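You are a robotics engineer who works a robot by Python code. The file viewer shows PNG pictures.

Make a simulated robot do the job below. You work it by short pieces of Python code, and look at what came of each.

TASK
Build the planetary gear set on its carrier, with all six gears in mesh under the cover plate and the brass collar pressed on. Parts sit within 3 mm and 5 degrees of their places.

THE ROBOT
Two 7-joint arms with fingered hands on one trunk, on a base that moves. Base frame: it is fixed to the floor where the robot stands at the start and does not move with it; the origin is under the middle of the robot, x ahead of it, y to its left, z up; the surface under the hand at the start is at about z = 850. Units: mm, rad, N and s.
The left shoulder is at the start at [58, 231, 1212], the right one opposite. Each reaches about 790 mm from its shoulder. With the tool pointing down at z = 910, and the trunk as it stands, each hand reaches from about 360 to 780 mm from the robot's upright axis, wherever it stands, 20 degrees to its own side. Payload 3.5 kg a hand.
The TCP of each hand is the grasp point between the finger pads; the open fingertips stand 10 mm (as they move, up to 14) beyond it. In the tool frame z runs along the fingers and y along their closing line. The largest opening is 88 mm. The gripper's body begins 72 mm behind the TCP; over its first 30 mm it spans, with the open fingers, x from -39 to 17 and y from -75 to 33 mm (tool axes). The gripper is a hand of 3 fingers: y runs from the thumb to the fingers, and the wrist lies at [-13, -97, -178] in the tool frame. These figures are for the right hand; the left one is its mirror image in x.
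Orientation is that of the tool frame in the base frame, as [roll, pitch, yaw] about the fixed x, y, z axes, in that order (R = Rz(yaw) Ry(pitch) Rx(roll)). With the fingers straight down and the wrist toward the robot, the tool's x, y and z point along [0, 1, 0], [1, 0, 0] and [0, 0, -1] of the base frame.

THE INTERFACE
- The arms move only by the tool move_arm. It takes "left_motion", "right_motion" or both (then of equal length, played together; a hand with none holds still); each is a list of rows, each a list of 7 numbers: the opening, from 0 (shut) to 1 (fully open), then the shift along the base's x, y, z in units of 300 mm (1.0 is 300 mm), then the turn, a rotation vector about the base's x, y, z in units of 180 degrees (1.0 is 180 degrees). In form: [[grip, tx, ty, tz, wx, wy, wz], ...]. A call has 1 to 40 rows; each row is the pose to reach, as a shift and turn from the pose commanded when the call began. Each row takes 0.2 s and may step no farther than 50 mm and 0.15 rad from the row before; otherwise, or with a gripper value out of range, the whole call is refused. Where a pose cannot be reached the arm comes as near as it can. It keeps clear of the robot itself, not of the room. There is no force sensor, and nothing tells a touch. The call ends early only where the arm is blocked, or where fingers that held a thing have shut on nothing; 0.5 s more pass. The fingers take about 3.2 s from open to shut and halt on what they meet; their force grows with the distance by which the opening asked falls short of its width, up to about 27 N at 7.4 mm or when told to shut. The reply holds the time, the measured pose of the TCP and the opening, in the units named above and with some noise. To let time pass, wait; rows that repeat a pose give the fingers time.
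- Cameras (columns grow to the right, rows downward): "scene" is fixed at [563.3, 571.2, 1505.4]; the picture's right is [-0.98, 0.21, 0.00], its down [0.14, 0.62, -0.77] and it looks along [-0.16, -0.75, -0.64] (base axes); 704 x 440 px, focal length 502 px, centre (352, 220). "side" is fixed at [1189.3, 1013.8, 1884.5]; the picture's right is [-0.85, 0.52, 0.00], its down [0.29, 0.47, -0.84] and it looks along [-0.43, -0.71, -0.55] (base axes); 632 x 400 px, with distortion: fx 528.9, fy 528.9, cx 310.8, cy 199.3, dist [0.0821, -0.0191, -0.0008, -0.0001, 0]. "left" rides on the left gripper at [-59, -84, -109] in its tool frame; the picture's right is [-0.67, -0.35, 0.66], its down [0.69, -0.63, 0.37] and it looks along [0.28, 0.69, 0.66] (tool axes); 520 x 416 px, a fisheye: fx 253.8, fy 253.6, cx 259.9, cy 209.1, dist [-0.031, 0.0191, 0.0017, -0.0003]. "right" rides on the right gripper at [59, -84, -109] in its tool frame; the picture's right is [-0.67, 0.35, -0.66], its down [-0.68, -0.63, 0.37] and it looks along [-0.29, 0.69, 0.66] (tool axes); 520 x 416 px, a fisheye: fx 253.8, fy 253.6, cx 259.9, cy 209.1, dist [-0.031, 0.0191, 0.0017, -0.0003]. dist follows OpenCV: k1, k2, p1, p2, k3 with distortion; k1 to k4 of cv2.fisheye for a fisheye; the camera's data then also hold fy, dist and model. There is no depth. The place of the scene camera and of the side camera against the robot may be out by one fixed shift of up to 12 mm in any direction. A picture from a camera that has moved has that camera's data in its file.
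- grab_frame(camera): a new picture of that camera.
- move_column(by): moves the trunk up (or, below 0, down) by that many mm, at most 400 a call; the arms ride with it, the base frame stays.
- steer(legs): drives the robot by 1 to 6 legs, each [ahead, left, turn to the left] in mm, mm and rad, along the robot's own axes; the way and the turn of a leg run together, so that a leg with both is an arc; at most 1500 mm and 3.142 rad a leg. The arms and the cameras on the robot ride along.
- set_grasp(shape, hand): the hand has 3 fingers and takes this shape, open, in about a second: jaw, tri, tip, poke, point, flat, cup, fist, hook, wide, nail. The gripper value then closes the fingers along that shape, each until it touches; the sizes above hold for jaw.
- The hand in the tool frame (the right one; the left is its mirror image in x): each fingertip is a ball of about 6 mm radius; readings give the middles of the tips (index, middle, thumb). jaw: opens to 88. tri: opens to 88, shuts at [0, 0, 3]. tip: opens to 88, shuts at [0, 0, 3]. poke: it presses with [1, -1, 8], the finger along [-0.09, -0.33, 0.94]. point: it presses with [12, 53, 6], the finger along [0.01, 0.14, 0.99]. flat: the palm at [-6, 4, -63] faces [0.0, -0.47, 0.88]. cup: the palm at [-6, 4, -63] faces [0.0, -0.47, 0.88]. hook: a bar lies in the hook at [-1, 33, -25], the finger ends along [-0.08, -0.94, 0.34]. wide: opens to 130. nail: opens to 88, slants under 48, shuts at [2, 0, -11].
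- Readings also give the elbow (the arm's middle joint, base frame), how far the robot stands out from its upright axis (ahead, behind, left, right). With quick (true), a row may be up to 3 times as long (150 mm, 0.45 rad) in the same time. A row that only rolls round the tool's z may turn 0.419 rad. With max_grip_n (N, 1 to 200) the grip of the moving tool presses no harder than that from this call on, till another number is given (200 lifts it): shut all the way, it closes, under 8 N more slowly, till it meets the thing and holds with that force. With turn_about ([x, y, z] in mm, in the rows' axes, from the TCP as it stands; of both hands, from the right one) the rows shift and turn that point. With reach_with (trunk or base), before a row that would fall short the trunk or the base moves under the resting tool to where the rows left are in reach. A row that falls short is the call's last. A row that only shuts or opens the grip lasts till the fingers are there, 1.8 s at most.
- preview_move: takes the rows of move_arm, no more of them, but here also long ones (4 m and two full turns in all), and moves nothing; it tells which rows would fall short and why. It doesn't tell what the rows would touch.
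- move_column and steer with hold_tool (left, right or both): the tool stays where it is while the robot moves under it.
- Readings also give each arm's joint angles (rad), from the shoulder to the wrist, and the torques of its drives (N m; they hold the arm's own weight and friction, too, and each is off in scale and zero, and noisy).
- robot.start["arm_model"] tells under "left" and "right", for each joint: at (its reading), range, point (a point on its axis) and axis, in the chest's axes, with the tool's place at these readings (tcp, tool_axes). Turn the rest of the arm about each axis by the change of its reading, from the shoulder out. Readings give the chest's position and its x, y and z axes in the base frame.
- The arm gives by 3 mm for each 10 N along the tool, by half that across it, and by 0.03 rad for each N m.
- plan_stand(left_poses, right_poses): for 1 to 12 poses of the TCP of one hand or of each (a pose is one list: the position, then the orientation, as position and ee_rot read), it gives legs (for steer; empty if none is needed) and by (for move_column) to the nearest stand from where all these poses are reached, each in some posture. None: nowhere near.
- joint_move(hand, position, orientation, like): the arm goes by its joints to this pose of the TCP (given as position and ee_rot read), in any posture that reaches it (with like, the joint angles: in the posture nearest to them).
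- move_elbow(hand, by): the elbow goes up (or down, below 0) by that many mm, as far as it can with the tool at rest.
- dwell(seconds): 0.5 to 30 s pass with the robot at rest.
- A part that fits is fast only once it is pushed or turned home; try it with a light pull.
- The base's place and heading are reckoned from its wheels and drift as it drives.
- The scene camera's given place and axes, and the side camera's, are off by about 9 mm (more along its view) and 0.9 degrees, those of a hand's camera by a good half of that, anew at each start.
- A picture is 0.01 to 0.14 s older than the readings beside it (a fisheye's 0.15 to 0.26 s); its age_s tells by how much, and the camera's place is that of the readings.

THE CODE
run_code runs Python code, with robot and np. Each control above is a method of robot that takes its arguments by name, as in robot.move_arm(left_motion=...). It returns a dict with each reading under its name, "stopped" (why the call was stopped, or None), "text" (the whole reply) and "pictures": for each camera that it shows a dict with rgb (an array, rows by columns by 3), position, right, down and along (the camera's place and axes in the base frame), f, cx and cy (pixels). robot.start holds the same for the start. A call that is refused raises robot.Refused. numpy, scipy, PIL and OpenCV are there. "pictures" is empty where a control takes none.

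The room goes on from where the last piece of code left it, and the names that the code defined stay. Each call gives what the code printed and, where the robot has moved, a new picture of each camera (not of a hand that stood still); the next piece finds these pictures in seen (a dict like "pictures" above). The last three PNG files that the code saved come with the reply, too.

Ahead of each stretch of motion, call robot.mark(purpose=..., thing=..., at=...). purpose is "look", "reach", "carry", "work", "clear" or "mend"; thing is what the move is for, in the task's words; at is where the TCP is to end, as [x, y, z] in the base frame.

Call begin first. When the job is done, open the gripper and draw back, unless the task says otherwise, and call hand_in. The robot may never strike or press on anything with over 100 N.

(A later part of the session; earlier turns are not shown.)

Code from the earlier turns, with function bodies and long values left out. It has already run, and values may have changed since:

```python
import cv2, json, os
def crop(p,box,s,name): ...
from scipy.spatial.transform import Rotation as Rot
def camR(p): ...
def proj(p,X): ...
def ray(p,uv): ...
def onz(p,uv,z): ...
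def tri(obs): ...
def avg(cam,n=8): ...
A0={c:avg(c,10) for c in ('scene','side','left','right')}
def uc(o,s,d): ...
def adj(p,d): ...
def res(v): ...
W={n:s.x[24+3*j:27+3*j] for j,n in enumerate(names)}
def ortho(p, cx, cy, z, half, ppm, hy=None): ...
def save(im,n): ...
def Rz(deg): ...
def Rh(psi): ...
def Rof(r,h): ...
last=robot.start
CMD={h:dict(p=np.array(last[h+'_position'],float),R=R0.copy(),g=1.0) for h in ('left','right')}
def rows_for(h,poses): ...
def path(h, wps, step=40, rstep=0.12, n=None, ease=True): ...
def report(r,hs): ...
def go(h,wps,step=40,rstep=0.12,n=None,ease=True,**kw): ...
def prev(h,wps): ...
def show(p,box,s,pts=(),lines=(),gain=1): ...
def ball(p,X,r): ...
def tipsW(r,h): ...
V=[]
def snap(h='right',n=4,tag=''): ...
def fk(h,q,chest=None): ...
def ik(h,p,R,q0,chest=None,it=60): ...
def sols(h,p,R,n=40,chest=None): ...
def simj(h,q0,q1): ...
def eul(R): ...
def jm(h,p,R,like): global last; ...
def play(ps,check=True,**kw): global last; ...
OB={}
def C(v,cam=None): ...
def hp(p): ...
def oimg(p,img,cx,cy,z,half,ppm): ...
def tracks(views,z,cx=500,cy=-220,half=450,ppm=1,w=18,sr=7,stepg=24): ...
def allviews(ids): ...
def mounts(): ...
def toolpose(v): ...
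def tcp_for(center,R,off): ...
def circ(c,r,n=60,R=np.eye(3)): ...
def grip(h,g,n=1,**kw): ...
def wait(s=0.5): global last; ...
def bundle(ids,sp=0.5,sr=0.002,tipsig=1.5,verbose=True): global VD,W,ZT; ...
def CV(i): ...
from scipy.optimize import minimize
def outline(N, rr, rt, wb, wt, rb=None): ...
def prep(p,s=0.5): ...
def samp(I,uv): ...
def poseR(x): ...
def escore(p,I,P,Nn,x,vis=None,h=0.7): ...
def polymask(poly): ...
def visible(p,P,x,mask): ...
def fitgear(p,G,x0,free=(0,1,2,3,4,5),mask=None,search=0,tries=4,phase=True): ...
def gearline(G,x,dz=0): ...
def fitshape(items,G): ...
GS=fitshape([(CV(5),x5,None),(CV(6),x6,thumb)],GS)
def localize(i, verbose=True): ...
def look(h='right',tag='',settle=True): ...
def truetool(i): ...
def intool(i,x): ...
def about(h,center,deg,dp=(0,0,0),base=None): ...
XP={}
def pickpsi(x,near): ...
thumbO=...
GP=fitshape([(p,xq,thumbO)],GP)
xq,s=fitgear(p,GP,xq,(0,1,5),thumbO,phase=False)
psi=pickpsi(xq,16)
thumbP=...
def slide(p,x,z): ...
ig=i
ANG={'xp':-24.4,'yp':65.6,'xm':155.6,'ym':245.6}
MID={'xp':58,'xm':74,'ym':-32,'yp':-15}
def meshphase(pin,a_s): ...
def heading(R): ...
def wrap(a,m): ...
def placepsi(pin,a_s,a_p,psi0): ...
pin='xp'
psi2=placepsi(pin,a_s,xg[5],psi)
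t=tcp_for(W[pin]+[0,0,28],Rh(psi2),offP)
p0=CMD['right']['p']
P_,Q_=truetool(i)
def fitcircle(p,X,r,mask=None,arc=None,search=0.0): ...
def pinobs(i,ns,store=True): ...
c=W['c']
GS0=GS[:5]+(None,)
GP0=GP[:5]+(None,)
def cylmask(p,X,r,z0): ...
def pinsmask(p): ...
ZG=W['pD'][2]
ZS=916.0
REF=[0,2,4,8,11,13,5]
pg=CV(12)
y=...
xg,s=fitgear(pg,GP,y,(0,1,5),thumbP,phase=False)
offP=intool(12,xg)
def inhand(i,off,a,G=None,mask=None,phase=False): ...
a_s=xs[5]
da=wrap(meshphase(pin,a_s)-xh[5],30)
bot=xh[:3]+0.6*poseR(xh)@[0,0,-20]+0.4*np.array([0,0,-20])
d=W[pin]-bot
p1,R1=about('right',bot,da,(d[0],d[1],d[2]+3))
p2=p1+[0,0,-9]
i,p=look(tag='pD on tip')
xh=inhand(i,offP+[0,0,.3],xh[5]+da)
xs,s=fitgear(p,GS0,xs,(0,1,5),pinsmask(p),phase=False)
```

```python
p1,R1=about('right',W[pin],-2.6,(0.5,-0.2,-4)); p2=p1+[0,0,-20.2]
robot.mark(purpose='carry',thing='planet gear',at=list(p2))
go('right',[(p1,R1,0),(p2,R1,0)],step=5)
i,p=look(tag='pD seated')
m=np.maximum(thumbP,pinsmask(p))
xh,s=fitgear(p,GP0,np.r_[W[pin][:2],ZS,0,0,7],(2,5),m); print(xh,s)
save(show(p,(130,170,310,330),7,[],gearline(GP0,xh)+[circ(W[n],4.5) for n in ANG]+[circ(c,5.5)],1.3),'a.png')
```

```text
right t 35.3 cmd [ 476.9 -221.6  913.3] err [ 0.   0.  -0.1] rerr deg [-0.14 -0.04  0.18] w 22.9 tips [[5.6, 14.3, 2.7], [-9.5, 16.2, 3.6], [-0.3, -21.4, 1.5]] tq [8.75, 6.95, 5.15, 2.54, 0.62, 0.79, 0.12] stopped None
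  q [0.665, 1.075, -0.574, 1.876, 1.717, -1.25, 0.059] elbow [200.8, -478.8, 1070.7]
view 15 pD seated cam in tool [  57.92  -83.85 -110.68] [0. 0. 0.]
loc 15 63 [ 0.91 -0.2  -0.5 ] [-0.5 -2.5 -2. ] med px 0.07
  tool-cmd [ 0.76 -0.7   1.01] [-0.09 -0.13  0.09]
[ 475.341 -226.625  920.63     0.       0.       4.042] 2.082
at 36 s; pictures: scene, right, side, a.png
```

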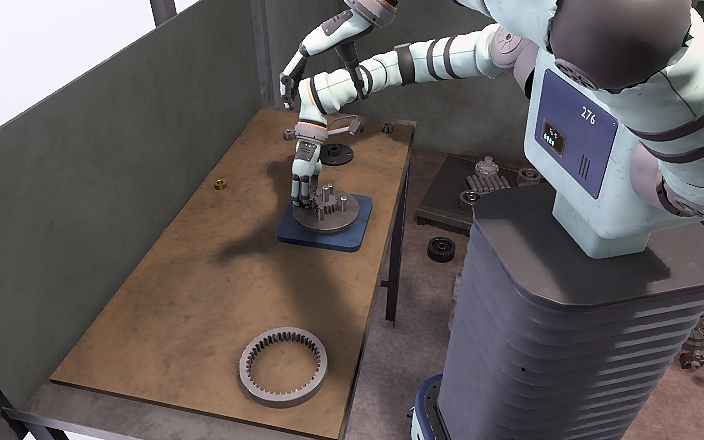

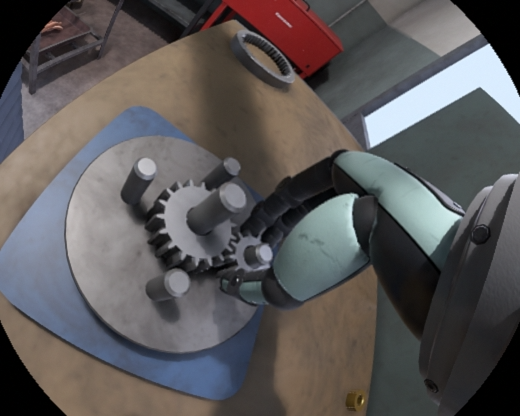

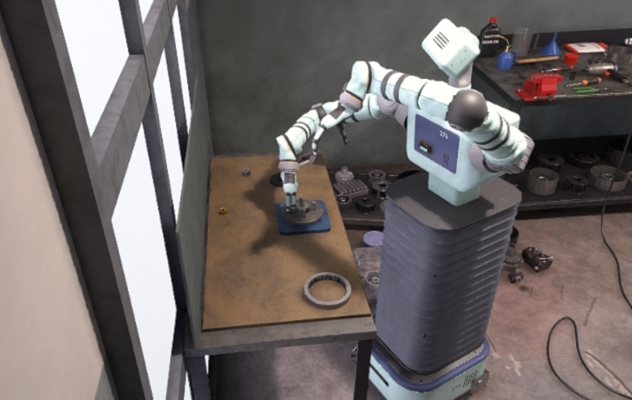

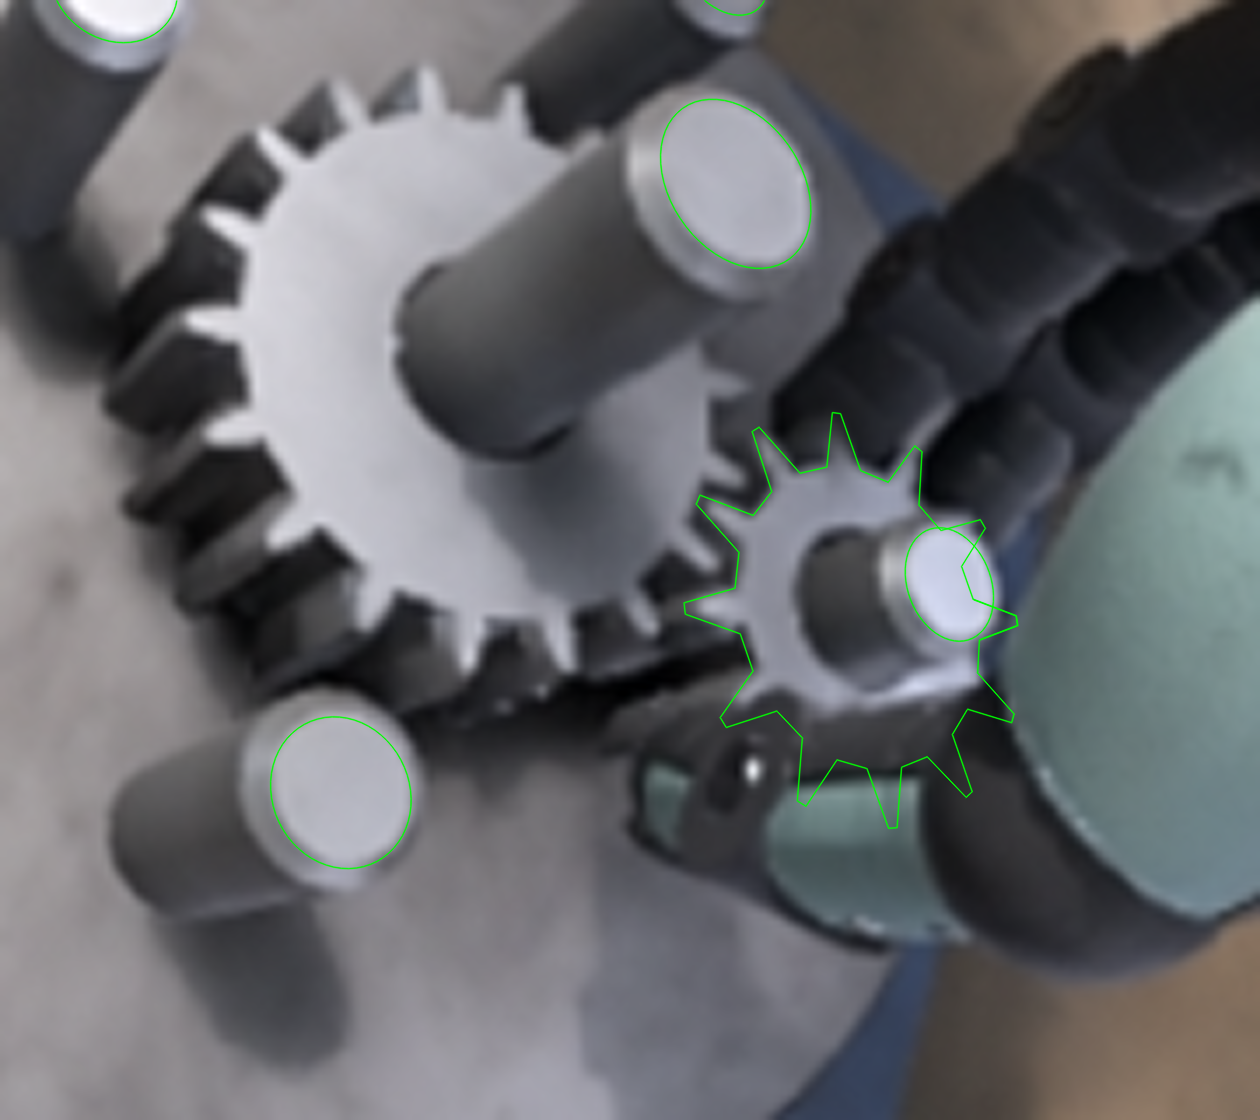

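```python
for n in ('pA','pB','pC'): XP[n],s=fitgear(CV(0),GP,np.r_[W[n],0,0,0],(0,1,5),search=0.8,tries=2)
GOFF=np.array([-1.5,-1.0,-4.0])
def leave_and_hover(n,near,gopen=0.5):
    psi=pickpsi(XP[n],near); g=tcp_for(XP[n][:3],Rh(psi),GOFF); p0=CMD['right']['p'].copy(); h0=heading(CMD['right']['R'])
    robot.mark(purpose='clear',thing='planet gear',at=list(p0+[0,0,58]))
    grip('right',gopen)
    go('right',[(p0+[0,0,58],None,gopen)],step=29,ease=False)
    robot.mark(purpose='reach',thing='planet gear',at=list(g))
    m=p0+0.4*(g-p0); m[2]=985
    go('right',[(m,h0+0.4*(psi-h0),0.6),(g+[0,0,38],psi,0.6)],step=44)
    i,p=look(tag='above '+n)
    xq,s=fitgear(p,GP,XP[n],(0,1,5),thumbO,search=3.2); print(XP[n],xq,s)
    save(show(p,(170,210,280,320),6,[],gearline(GP,xq),1.3),'a.png'); return i,xq
i,xq=leave_and_hover('pC',20)
```

```text
right t 37.0 cmd [ 476.9 -221.6  913.3] err [0.1 0.6 0.7] rerr deg [-0.14 -0.04  0.18] w 43.6 tips [[4.9, 27.1, 3.3], [-8.8, 28.1, 2.7], [0.7, -30.7, 1.8]] tq [9.11, 8.88, 5.81, 1.7, 0.08, 0.42, 0.03] stopped None
  q [0.665, 1.073, -0.574, 1.871, 1.719, -1.248, 0.056] elbow [201.1, -478.9, 1072.9]
right t 37.9 cmd [ 476.9 -221.6  971.3] err [-0.6  0.9  1.5] rerr deg [-0.23  0.02  0.18] w 44.0 tips [[4.9, 27.1, 3.3], [-8.8, 28.1, 2.7], [0.4, -29.3, 1.2]] tq [9.94, 8.27, 5.66, 0.77, 0.1, 0.42, 0.01] stopped None
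  q [0.766, 1.159, -0.557, 1.925, 1.847, -1.326, 0.15] elbow [209.3, -483.7, 1106.1]
right t 40.8 cmd [ 221.8 -546.7  916.6] err [-0.  -0.9 -1.3] rerr deg [ 0.3   0.17 -0.02] w 51.1 tips [[4.6, 31.4, 3.2], [-9.0, 32.3, 2.9], [0.3, -32.7, 1.7]] tq [-2.37, 8.82, 5.65, 1.25, 0.16, 0.44, 0.07] stopped None
  q [-0.796, 0.976, 0.798, 1.909, 2.105, -1.309, -0.469] elbow [-128.4, -484.9, 1102.5]
view 16 above pC cam in tool [  60.38  -83.69 -108.52] [0. 0. 0.]
loc 16 44 [ 0.58 -1.46 -0.07] [ 1.4 -2.5 -0.9] med px 0.05
  tool-cmd [-0.52 -0.11 -1.28] [ 0.32  0.05 -0.09]
[ 221.53  -548.485  882.643    0.       0.       6.434] [ 220.984 -548.478  882.643    0.       0.       6.317] 2.244
at 41 s; pictures: scene, right, side, a.png
```

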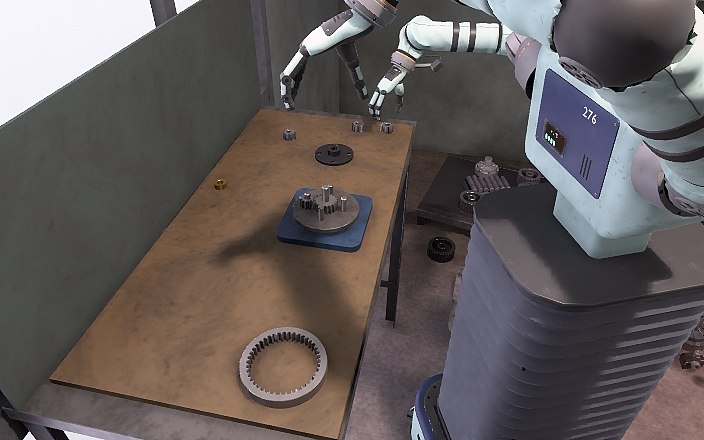

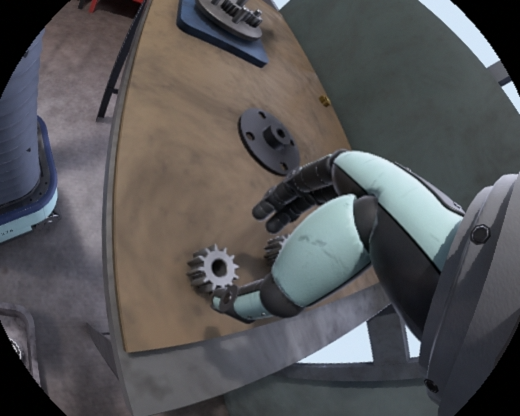

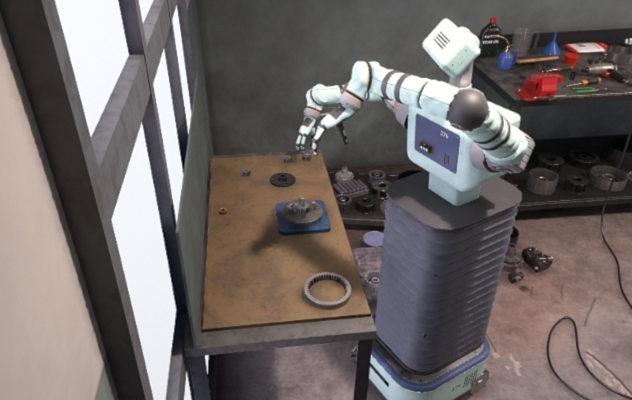

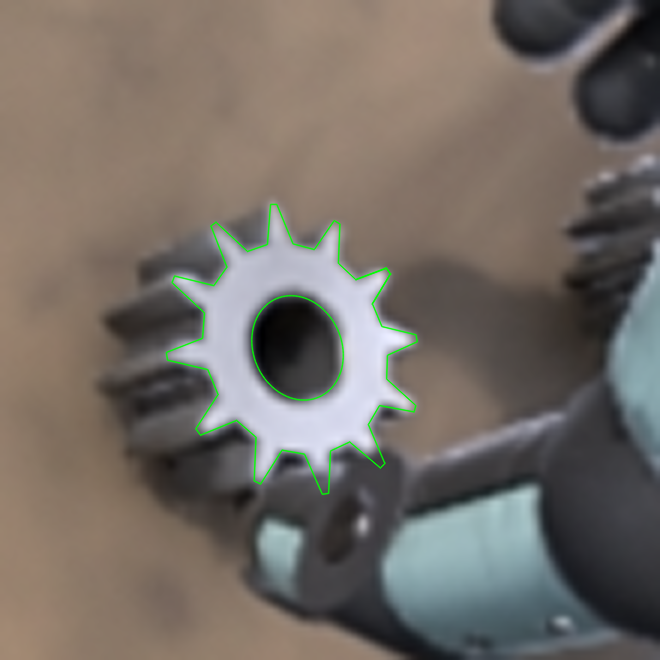

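```python
def pick(i,xq):
    global offP,ig,xg,psi
    e=truetool(i)[0]-CMD['right']['p']
    psi=pickpsi(xq,heading(CMD['right']['R'])); g=tcp_for(xq[:3],Rh(psi),GOFF)-0.5*e*[1,1,0]
    robot.mark(purpose='reach',thing='planet gear',at=list(g))
    go('right',[(g+[0,0,18],psi,0.6),(g,psi,0.6)],step=13)
    grip('right',0.0,max_grip_n=16)
    ig,p=look(tag='gripped',settle=False)
    xg,s=fitgear(p,GP,xq,(0,1,5),thumbP,search=3.2); offP=intool(ig,xg); print(xg,s,offP); print(fitgear(p,GP,xg,mask=thumbP,phase=False))
    assert 18<last['right_gripper_width']<36 and s>1.6
def carry(pin_,a_s):
    global pin,xh,xs
    pin=pin_; psi2=placepsi(pin,a_s,xg[5]+1.5,psi); print('psi2',psi2)
    t=tcp_for(W[pin]+[0,0,27],Rh(psi2),offP); p0=CMD['right']['p']; u=(t-p0)*[1,1,0]; u/=np.linalg.norm(u)
    robot.mark(purpose='carry',thing='planet gear',at=list(t-[0,0,37]))
    go('right',[(p0+[0,0,30],None,0),(p0+u*70+[0,0,88],psi+0.25*(psi2-psi),0),(t-u*(18 if pin=='yp' else 35)+[0,0,29],psi2,0),(t,psi2,0)],step=38)
    i,p=look(tag='over '+pin)
    xh=inhand(i,offP+[0,0,.3],xg[5]+psi2-psi); print(W[pin])
    xs,s=fitgear(p,GS0,np.r_[c[:2],916.3,0,0,a_s],(0,1,5),np.max([pinsmask(p),thumbP,cylmask(p,xh[:3],18,xh[2]-20)],0)); print('sun',xs,s,'want',meshphase(pin,xs[5]))
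    save(show(p,(120,160,320,360),6,[],gearline(GP,xh)+gearline(GS0,xs)+[circ(W[n],4.5) for n in ANG]+[circ(c,5.5)],1.3),'a.png')
    save(np.hstack([show(V[k],(205,215,285,295),7,gain=1.3) for k in (ig,i)]),'b.png'); return i
REF.append(16)
pick(i,xq); i=carry('xm',5.0)
```

```text
right t 42.3 cmd [ 221.5 -546.6  878.6] err [-0.1  1.  -0.8] rerr deg [ 0.35  0.19 -0.01] w 51.1 tips [[4.6, 31.4, 3.2], [-9.0, 32.3, 2.9], [0.3, -32.7, 1.7]] tq [-2.9, 9.34, 5.93, 1.79, 0.15, 0.4, 0.08] stopped None
  q [-0.735, 0.93, 0.702, 1.868, 2.032, -1.272, -0.527] elbow [-126.4, -478.2, 1080.4]
right t 44.2 cmd [ 221.5 -546.6  878.6] err [ 0.1  1.2 -1. ] rerr deg [0.37 0.   0.16] w 25.0 tips [[5.4, 15.9, 3.2], [-9.2, 17.7, 3.5], [0.3, -19.7, 1.9]] tq [-2.43, 9.31, 5.41, 1.29, 0.18, 0.32, 0.01] stopped None
  q [-0.735, 0.93, 0.702, 1.868, 2.03, -1.271, -0.529] elbow [-122.4, -477.0, 1081.3]
view 17 gripped cam in tool [  57.61  -82.81 -109.17] [0. 0. 0.]
loc 17 35 [-0.11  0.02  0.69] [ 0.9 -0.1 -0.7] med px 0.06
  tool-cmd [ 0.2   0.82 -0.58] [0.28 0.1  0.01]
[ 223.249 -547.594  882.643    0.       0.       1.055] 2.098 [-2.2    0.662 -4.591]
(array([ 224.687, -547.758,  881.086,   -0.048,   -1.062,    1.059]), np.float64(2.104))
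psi2 87.86150687456129
right t 47.8 cmd [ 408.8 -195.   948.9] err [ 1.  -1.2  0.8] rerr deg [-0.14  0.23  0.1 ] w 22.8 tips [[4.5, 14.3, 3.1], [-8.5, 18.1, 2.7], [-0.4, -20.6, 2.2]] tq [9.12, 8.81, 6.11, 1.03, 0.3, 0.47, 0.02] stopped None
  q [0.726, 1.136, -0.588, 1.984, 2.14, -1.456, -0.318] elbow [203.6, -485.4, 1094.4]
view 18 over xm cam in tool [  59.39  -84.34 -109.75] [0. 0. 0.]
loc 18 32 [ 1.82 -0.96 -0.5 ] [ 1.6 -1.6  0.8] med px 0.07
  tool-cmd [ 1.43 -2.8   1.35] [0.15 0.07 0.15]
pred [ 412.49 -197.21  954.56] 
 flat [ 413.3  -198.28  954.56    0.      0.      3.95] 2.218 
 tilt [ 413.24 -198.4   954.56    0.68    1.94    4.38] 2.262 
 free [ 413.2  -198.45  954.63    0.64    1.96    4.4 ] 2.266
[ 411.054 -194.409  926.51 ]
sun [ 444.56  -210.169  916.3      0.       0.       6.875] 2.523 want 3.687051162396642
at 48 s; pictures: scene, right, side, a.png, b.png
```

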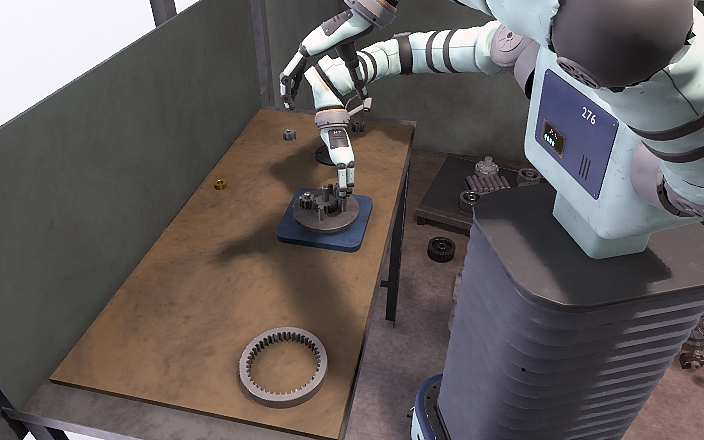

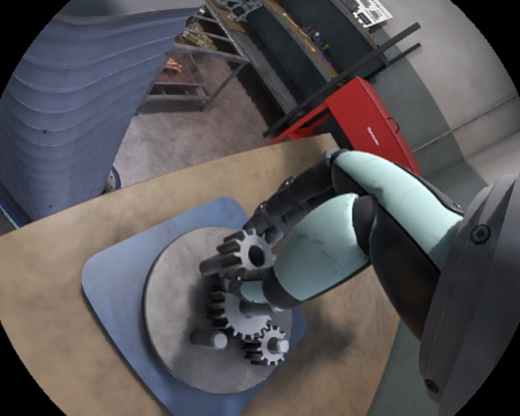

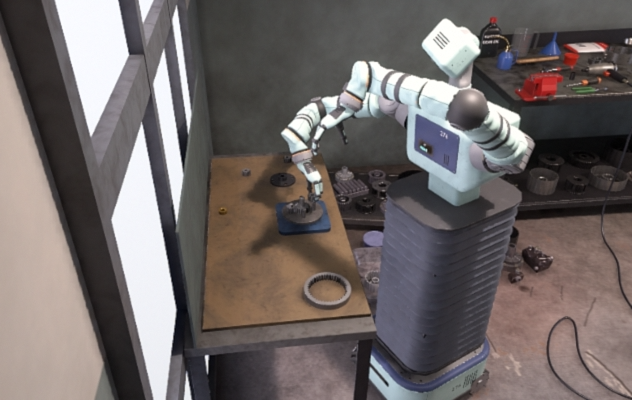

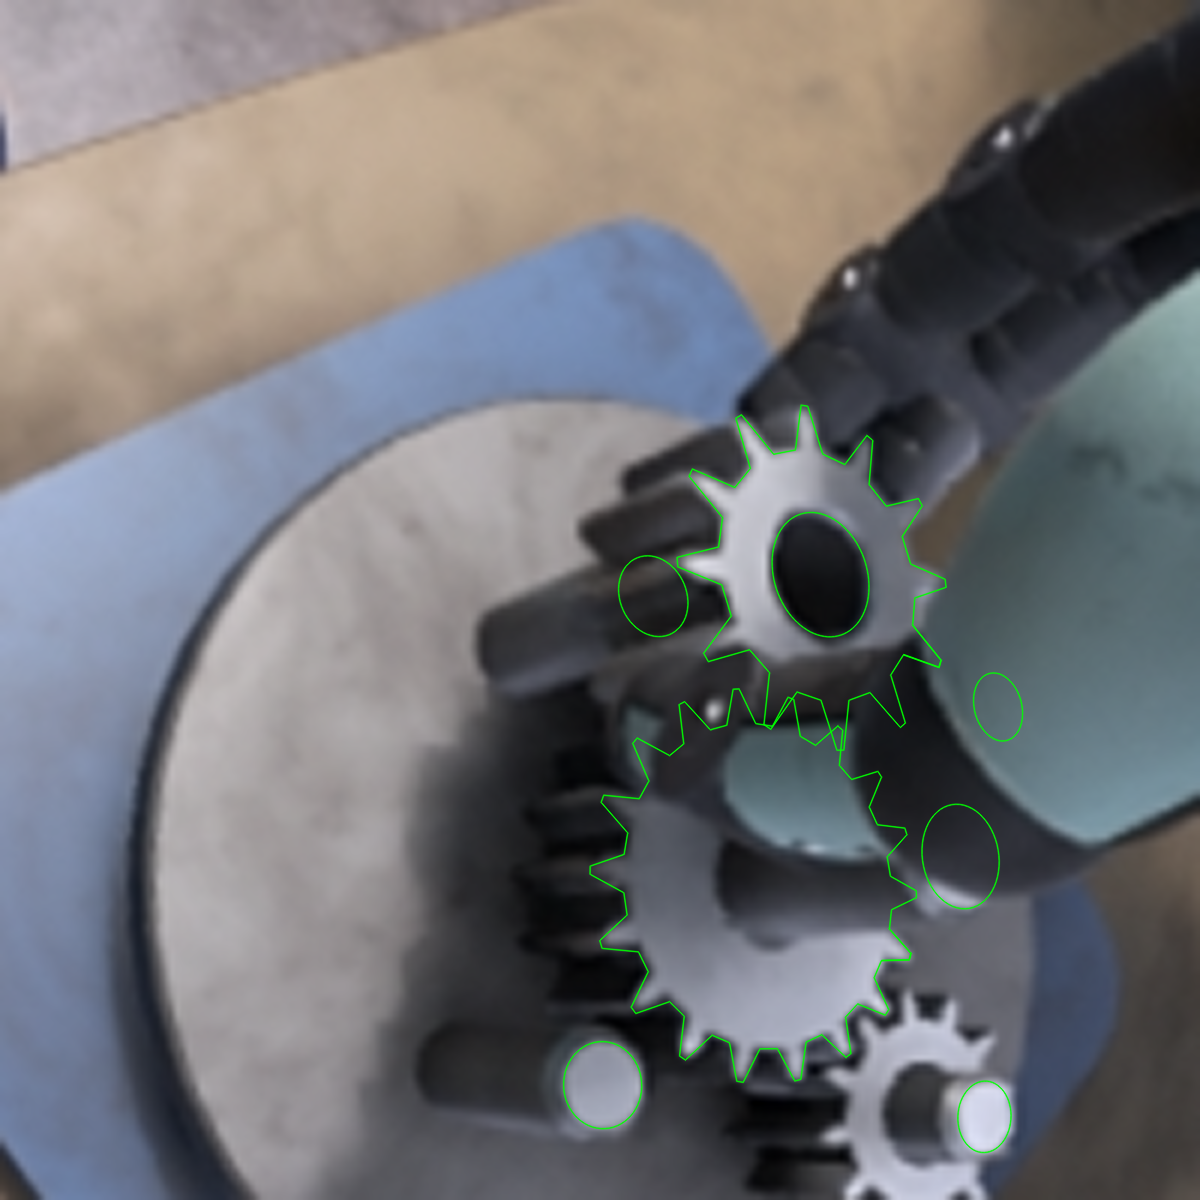

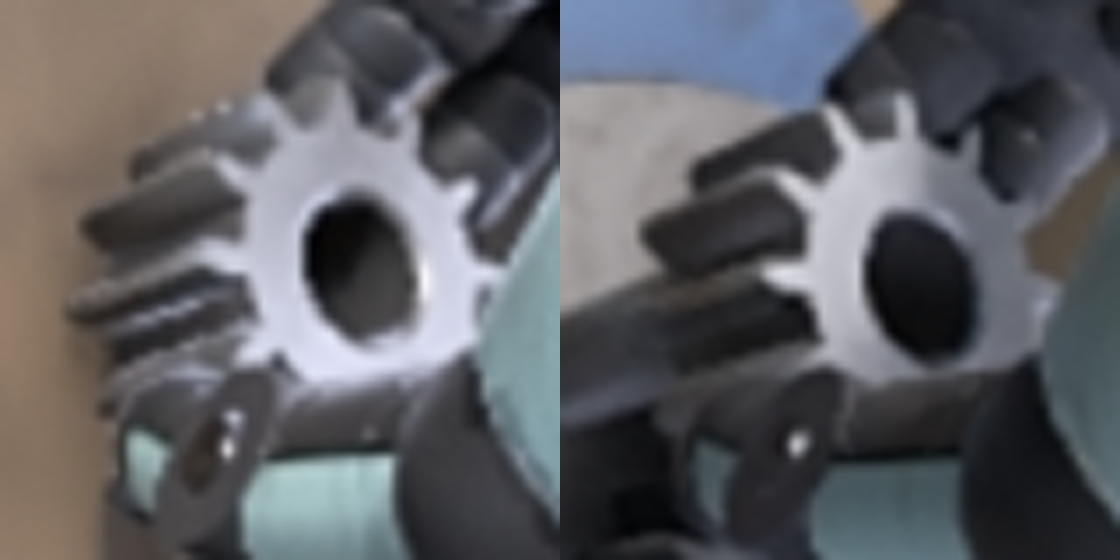

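```python
def align(h,x,target,da,hgt=20,k=0.7):
    # pose that puts the held part's bottom centre at target, levelled by share k, turned by da
    tl=np.r_[x[3:5]*k,0]; Rt=Rot.from_rotvec(np.radians(tl)).as_matrix(); bot=x[:3]+Rt@[0,0,-hgt]; dR=Rz(da)@Rt.T
    print('shift',(np.array(target)-bot).round(2),'da',round(da,1))
    return np.array(target)+dR@(CMD[h]['p']-bot), dR@CMD[h]['R']
def recheck(tag,da=0):
    global xh,xs
    i,p=look(tag=tag); xh=inhand(i,offP+[0,0,.3],xh[5]+da); print('pin',W[pin],'off',(xh[:3]-W[pin]).round(2))
    xs,s=fitgear(p,GS0,xs,(0,1,5),np.max([pinsmask(p),thumbP,cylmask(p,xh[:3],18,xh[2]-20)],0),phase=False); print('sun',xs,s,'want',meshphase(pin,xs[5]))
    save(show(p,(130,160,330,360),6,[],gearline(GP,xh)+gearline(GS0,xs)+[circ(W[n],4.5) for n in ANG]+[circ(c,5.5)],1.3),'a.png'); return i
p1,R1=align('right',xh,W[pin]+[0.2,-0.4,2.5],wrap(meshphase(pin,xs[5])-xh[5],30))
go('right',[(p1,R1,0)],n=2); i=recheck('near xm')
```

```text
shift [-1.51  3.43 -5.56] da -0.7
right t 49.2 cmd [ 407.  -191.4  943.2] err [-0.3 -0.   1. ] rerr deg [ 0.16 -0.01  0.04] w 22.8 tips [[4.5, 14.3, 3.1], [-8.5, 18.1, 2.7], [-0.4, -20.6, 2.2]] tq [8.78, 7.84, 6.17, 1.45, 0.18, 0.52, 0.01] stopped None
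  q [0.703, 1.129, -0.586, 2.014, 2.075, -1.422, -0.304] elbow [202.9, -483.0, 1091.3]
view 19 near xm cam in tool [  58.51  -83.45 -109.92] [0. 0. 0.]
loc 19 27 [ 1.25 -0.63 -0.54] [ 1.6 -3.4 -0.4] med px 0.05
  tool-cmd [ 0.8  -0.93  0.88] [ 0.33 -0.15 -0.06]
pred [ 409.94 -191.76  948.46] 
 flat [ 409.97 -192.52  948.46    0.      0.      6.09] 2.215 
 tilt [ 409.92 -192.61  948.46    1.07    1.08    6.38] 2.219 
 free [ 409.85 -192.73  948.63    0.83    1.1     6.39] 2.23
pin [ 411.054 -194.409  926.51 ] off [-1.13  1.8  21.95]
sun [ 444.248 -209.527  916.3      0.       0.       6.497] 2.615 want 4.255110450482562
at 50 s; pictures: scene, right, side, a.png
```

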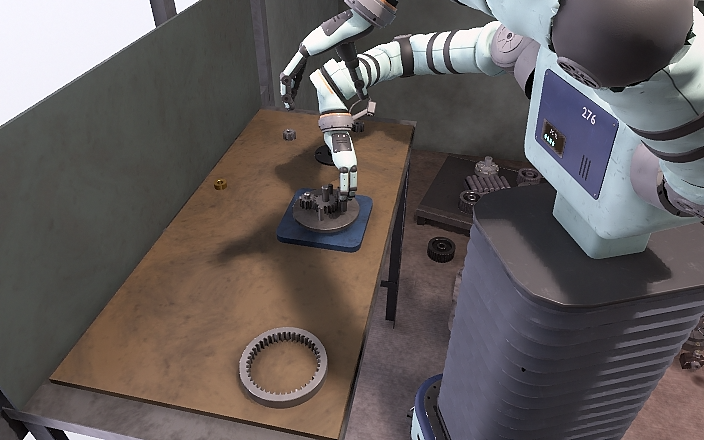

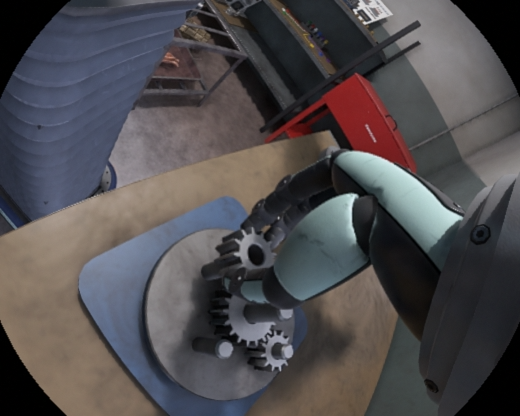

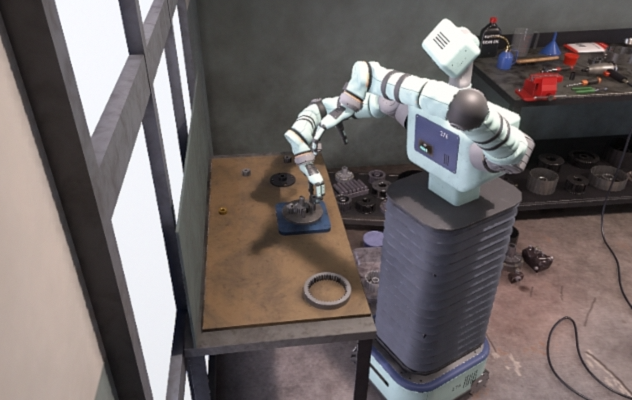

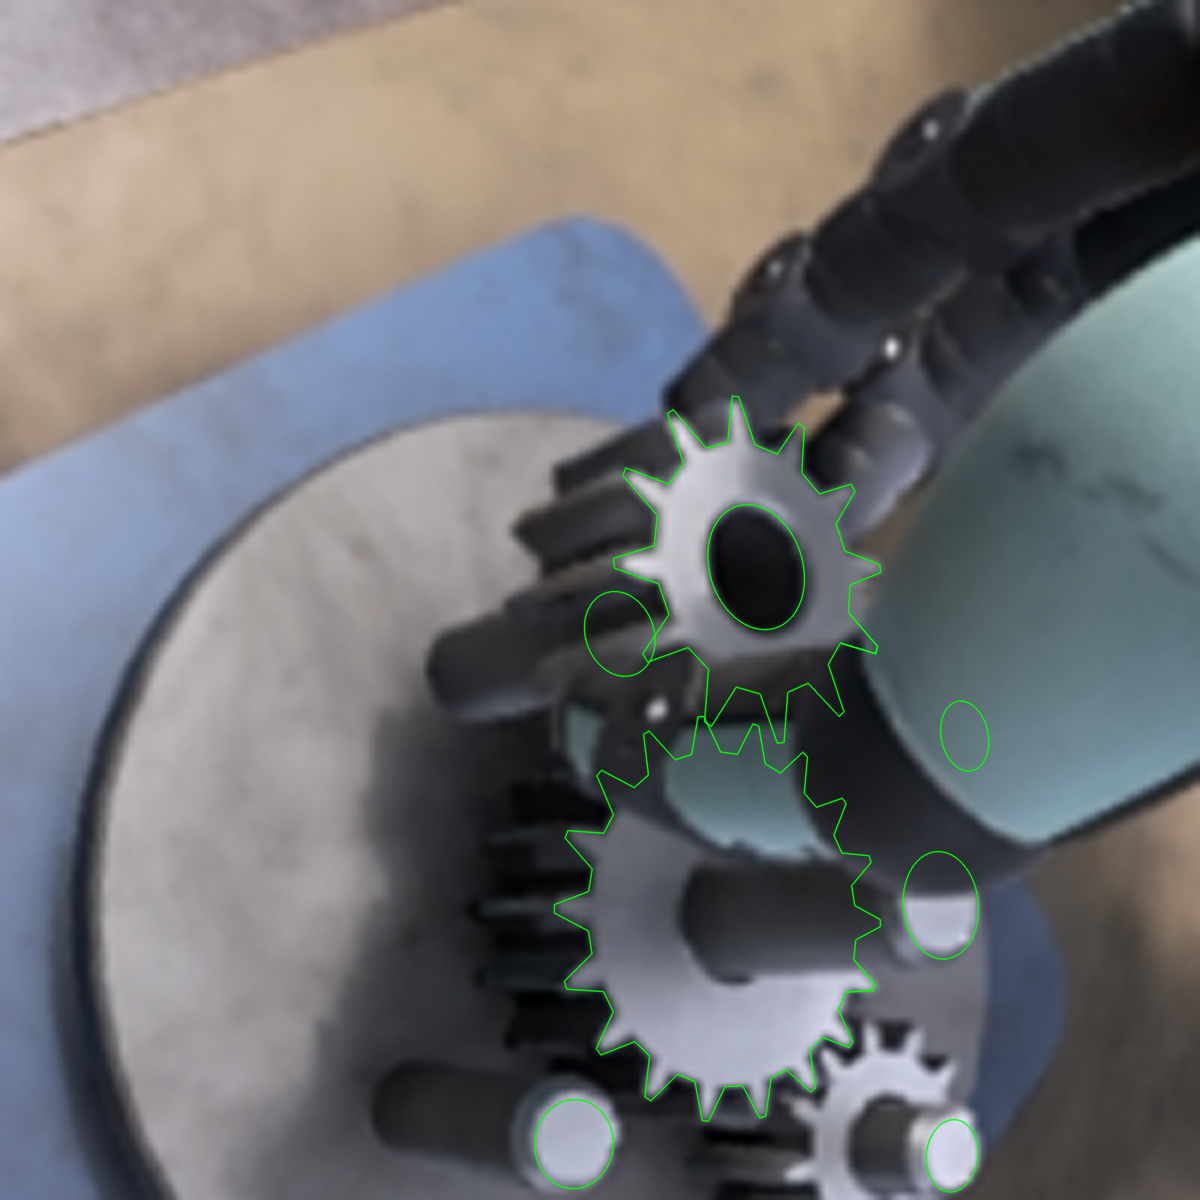

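```python
p1,R1=align('right',xh,W[pin]+[-0.3,0.25,1.2],wrap(meshphase(pin,xs[5])-xh[5],30))
go('right',[(p1,R1,0),(p1+[0,0,-7],R1,0)],step=2.8,ease=False); i=recheck('on tip xm')
```

```text
shift [ 1.1  -1.81 -0.76] da -2.1
right t 50.9 cmd [ 408.  -192.9  935.4] err [ 0.  -1.   1.9] rerr deg [-0.09  0.17  0.08] w 22.3 tips [[6.4, 15.3, 3.6], [-10.9, 17.7, 3.2], [-0.5, -18.2, 2.8]] tq [8.74, 7.83, 5.92, 1.79, 0.27, 0.83, 0.08] stopped None
  q [0.691, 1.131, -0.595, 2.032, 2.011, -1.398, -0.269] elbow [198.8, -484.8, 1087.8]
view 20 on tip xm cam in tool [  58.12  -84.19 -109.33] [0. 0. 0.]
loc 20 23 [ 1.77 -0.03 -1.3 ] [ 0.1 -1.4 -0.8] med px 0.05
  tool-cmd [ 1.5  -1.57  1.05] [-0.04 -0.05  0.08]
pred [ 411.56 -193.9   940.84] 
 flat [ 410.94 -193.46  940.84    0.      0.      7.01] 2.124 
 tilt [ 411.01 -193.44  940.84   -1.74    0.64    6.93] 2.148 
 free [ 410.09 -194.68  942.51   -2.61    1.39    7.24] 2.148
pin [ 411.054 -194.409  926.51 ] off [-0.04  0.97 14.33]
sun [ 444.717 -209.613  916.3      0.       0.       6.508] 2.514 want 4.237342635966456
at 51 s; pictures: scene, right, side, a.png
```

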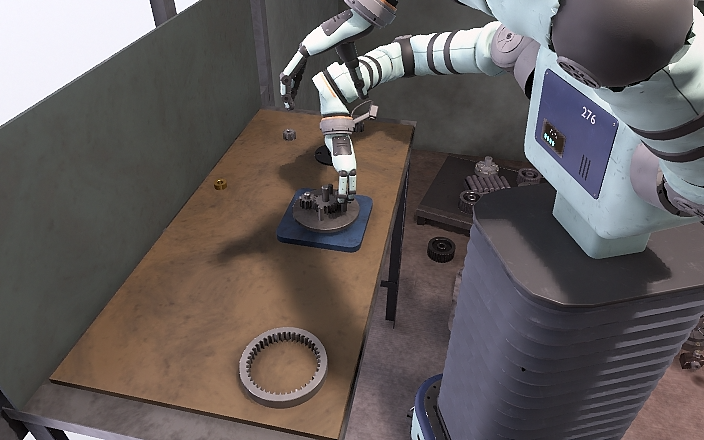

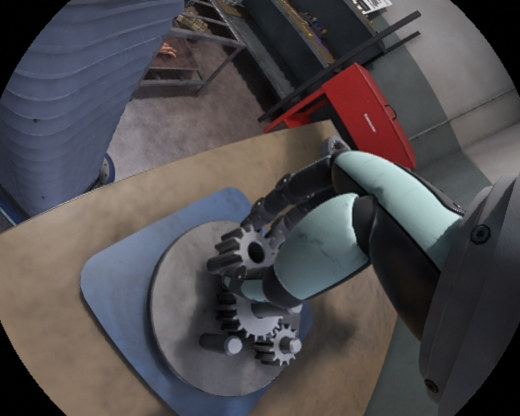

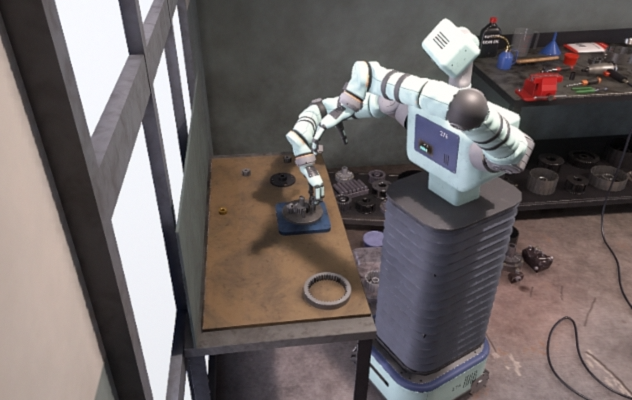

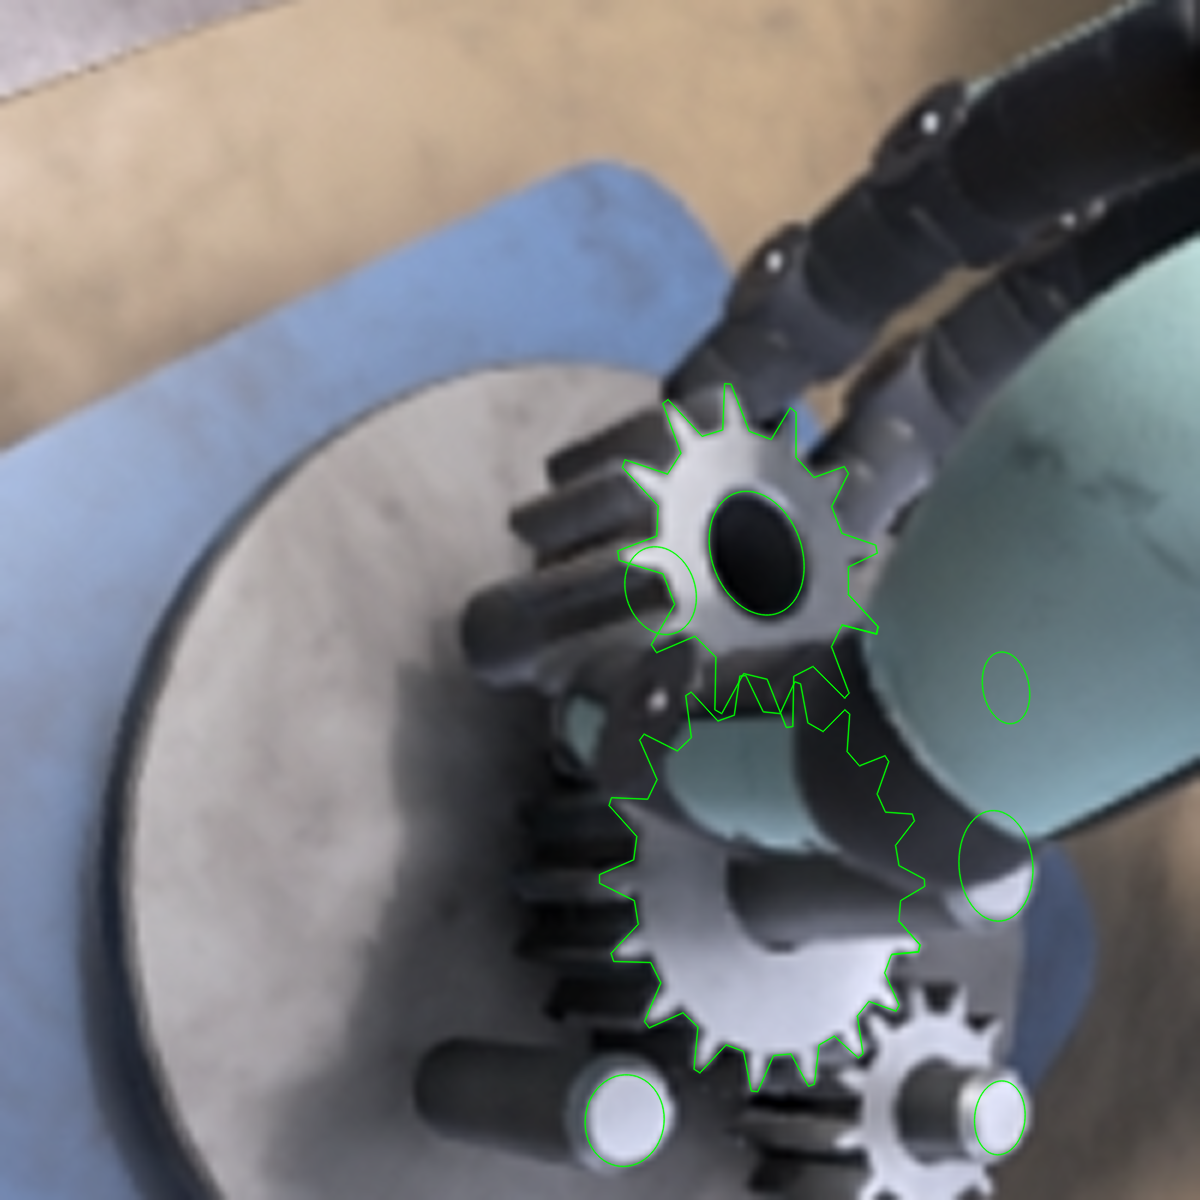

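```python
def seat(dxy=(0,0),extra=0):
    global xs
    p1,R1=about('right',W[pin],wrap(meshphase(pin,xs[5])-xh[5],30)+extra,(dxy[0],dxy[1],-3)); p2=p1+[0,0,3+ZS+0.2-xh[2]]
    robot.mark(purpose='carry',thing='planet gear',at=list(p2))
    go('right',[(p1,R1,0),(p2,R1,0)],step=5)
    i,p=look(tag='seated '+pin); inhand(i,offP+[0,0,.3],xh[5],GP0,np.maximum(thumbP,pinsmask(p)))
    save(show(p,(130,160,330,380),5.5,[],gearline(GP0,np.r_[W[pin][:2],ZS,0,0,meshphase(pin,xs[5])])+[circ(W[n],4.5) for n in ANG]+[circ(c,5.5)],1.3),'a.png'); return i
i=seat((0,-0.5),-0.5)
```

```text
right t 52.9 cmd [ 408.1 -193.2  910.8] err [ 0.2 -0.8  1.5] rerr deg [-0.11  0.    0.29] w 22.0 tips [[6.5, 14.6, 3.2], [-11.1, 16.0, 3.3], [-0.5, -18.2, 2.8]] tq [9.53, 6.64, 5.49, 1.65, 0.19, 0.87, 0.09] stopped None
  q [0.641, 1.103, -0.611, 2.021, 1.915, -1.342, -0.26] elbow [197.2, -482.5, 1074.5]
view 21 seated xm cam in tool [  58.89  -82.8  -108.55] [0. 0. 0.]
loc 21 18 [ 2.09 -0.3  -0.42] [ 0.9 -3.  -1.5] med px 0.05
  tool-cmd [ 1.9  -0.21  0.69] [-0.04 -0.06  0.11]
pred [ 412.08 -192.99  915.84] 
 flat [ 410.85 -193.    915.84    0.      0.      2.69] 2.128 
 tilt [ 411.23 -192.62  915.84   -0.49   -3.89    2.36] 2.162 
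 free [ 412.92 -190.5   912.52    2.16   -2.08    3.27] 2.154
at 53 s; pictures: scene, right, side, a.png
```

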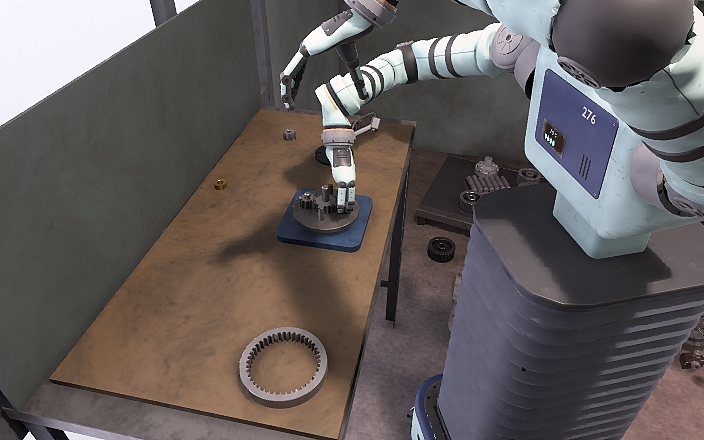

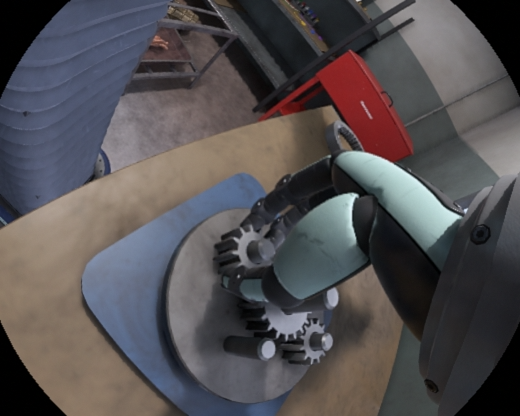

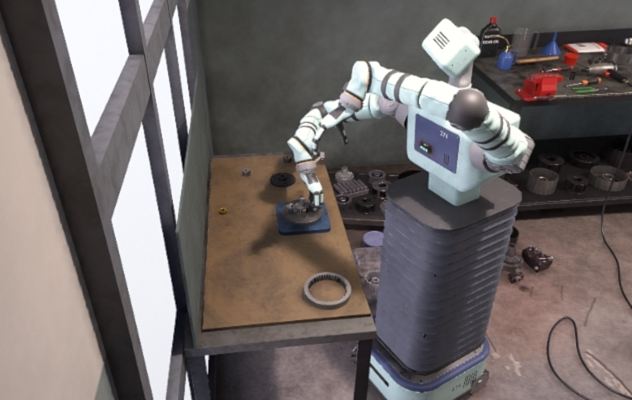

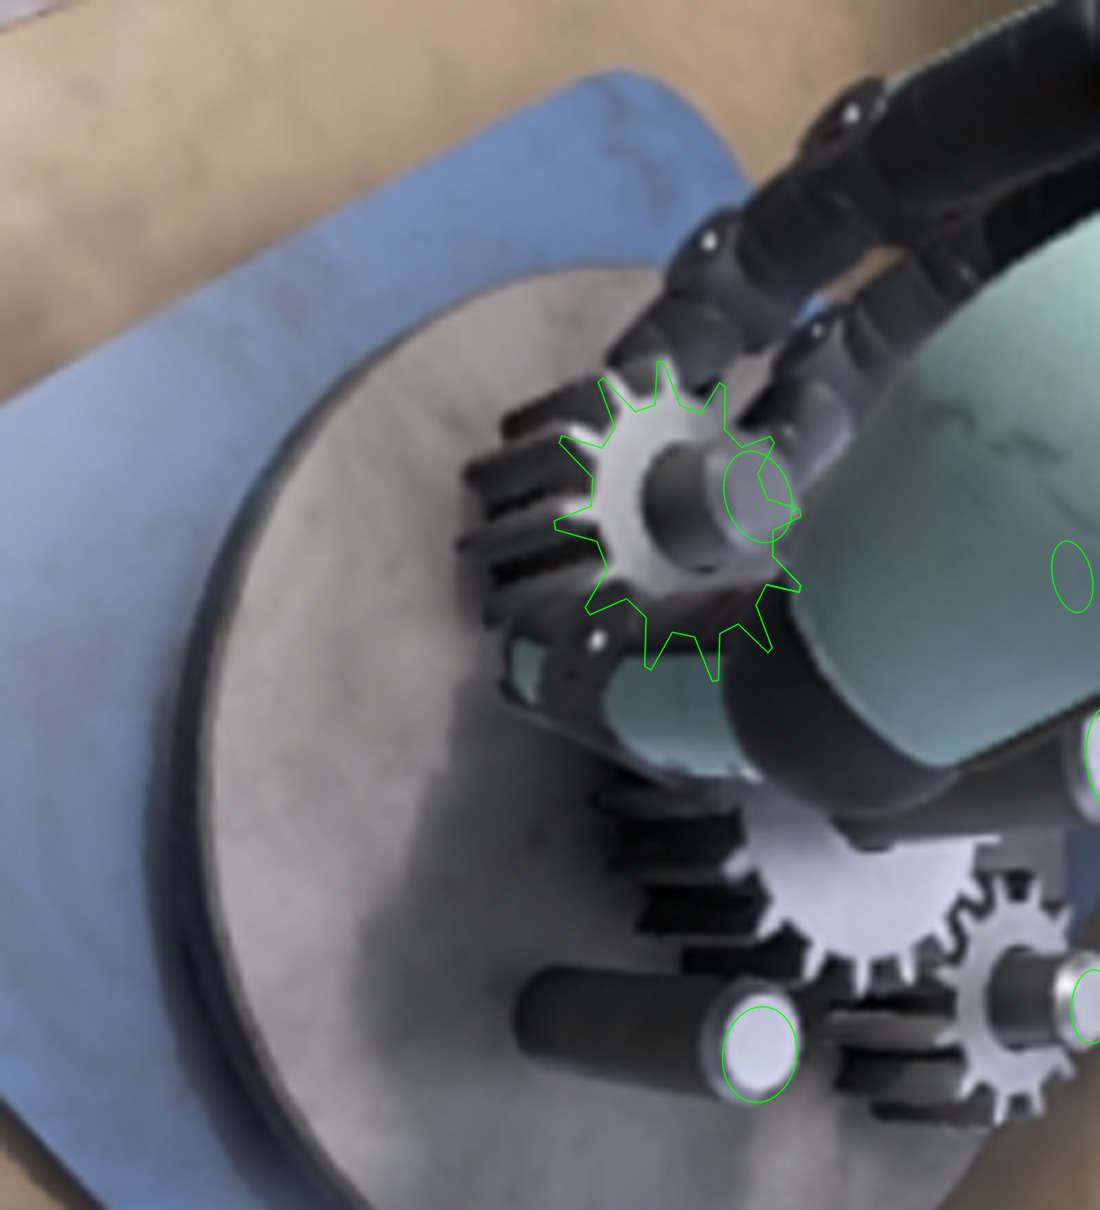

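```python
i,xq=leave_and_hover('pB',-10,0.48)
S2=C(avg('scene',8),'scene')
save(np.hstack([ortho(S2,c[0],c[1],916.3,65,5)*1.4,show(S2,(292,170,357,235),10,gain=1.4)]),'b.png')
```

```text
right t 54.5 cmd [ 408.1 -193.2  910.8] err [0.9 0.9 0. ] rerr deg [-0.11  0.    0.29] w 41.9 tips [[5.5, 27.5, 3.2], [-9.4, 27.0, 2.5], [-0.6, -29.0, 2.2]] tq [8.26, 8.64, 5.71, 1.84, 0.14, 0.4, 0.07] stopped None
  q [0.639, 1.103, -0.611, 2.021, 1.915, -1.342, -0.262] elbow [191.7, -482.9, 1075.4]
right t 55.4 cmd [ 408.1 -193.2  968.8] err [ 0.  -0.2  3.6] rerr deg [-0.11  0.    0.29] w 41.7 tips [[5.9, 27.3, 3.2], [-9.1, 27.0, 2.9], [0.2, -28.0, 2.4]] tq [9.26, 7.94, 5.47, 0.49, 0.2, 0.33, 0.08] stopped None
  q [0.752, 1.19, -0.583, 2.075, 2.058, -1.398, -0.168] elbow [201.4, -491.4, 1111.2]
right t 59.2 cmd [ 296.6 -570.   916.5] err [-0.9  1.4 -2.1] rerr deg [ 0.27 -0.14 -0.03] w 52.1 tips [[5.3, 31.5, 3.2], [-10.1, 32.3, 3.3], [0.4, -33.1, 2.7]] tq [-1.21, 8.9, 6.16, 0.98, -0.06, 0.37, 0.07] stopped None
  q [-0.757, 1.187, 0.641, 1.948, 1.518, -0.953, 0.393] elbow [-84.2, -515.2, 1134.5]
view 22 above pB cam in tool [  58.22  -83.34 -109.96] [0. 0. 0.]
loc 22 83 [0.69 0.22 1.09] [-0.1 -1.2  0.4] med px 0.06
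  tool-cmd [-0.12  2.64 -0.15] [ 0.23 -0.12  0.09]
[ 295.395 -571.314  882.542    0.       0.       2.356] [ 295.048 -571.234  882.542    0.       0.       2.286] 2.048
at 60 s; pictures: scene, right, side, a.png, b.png
```

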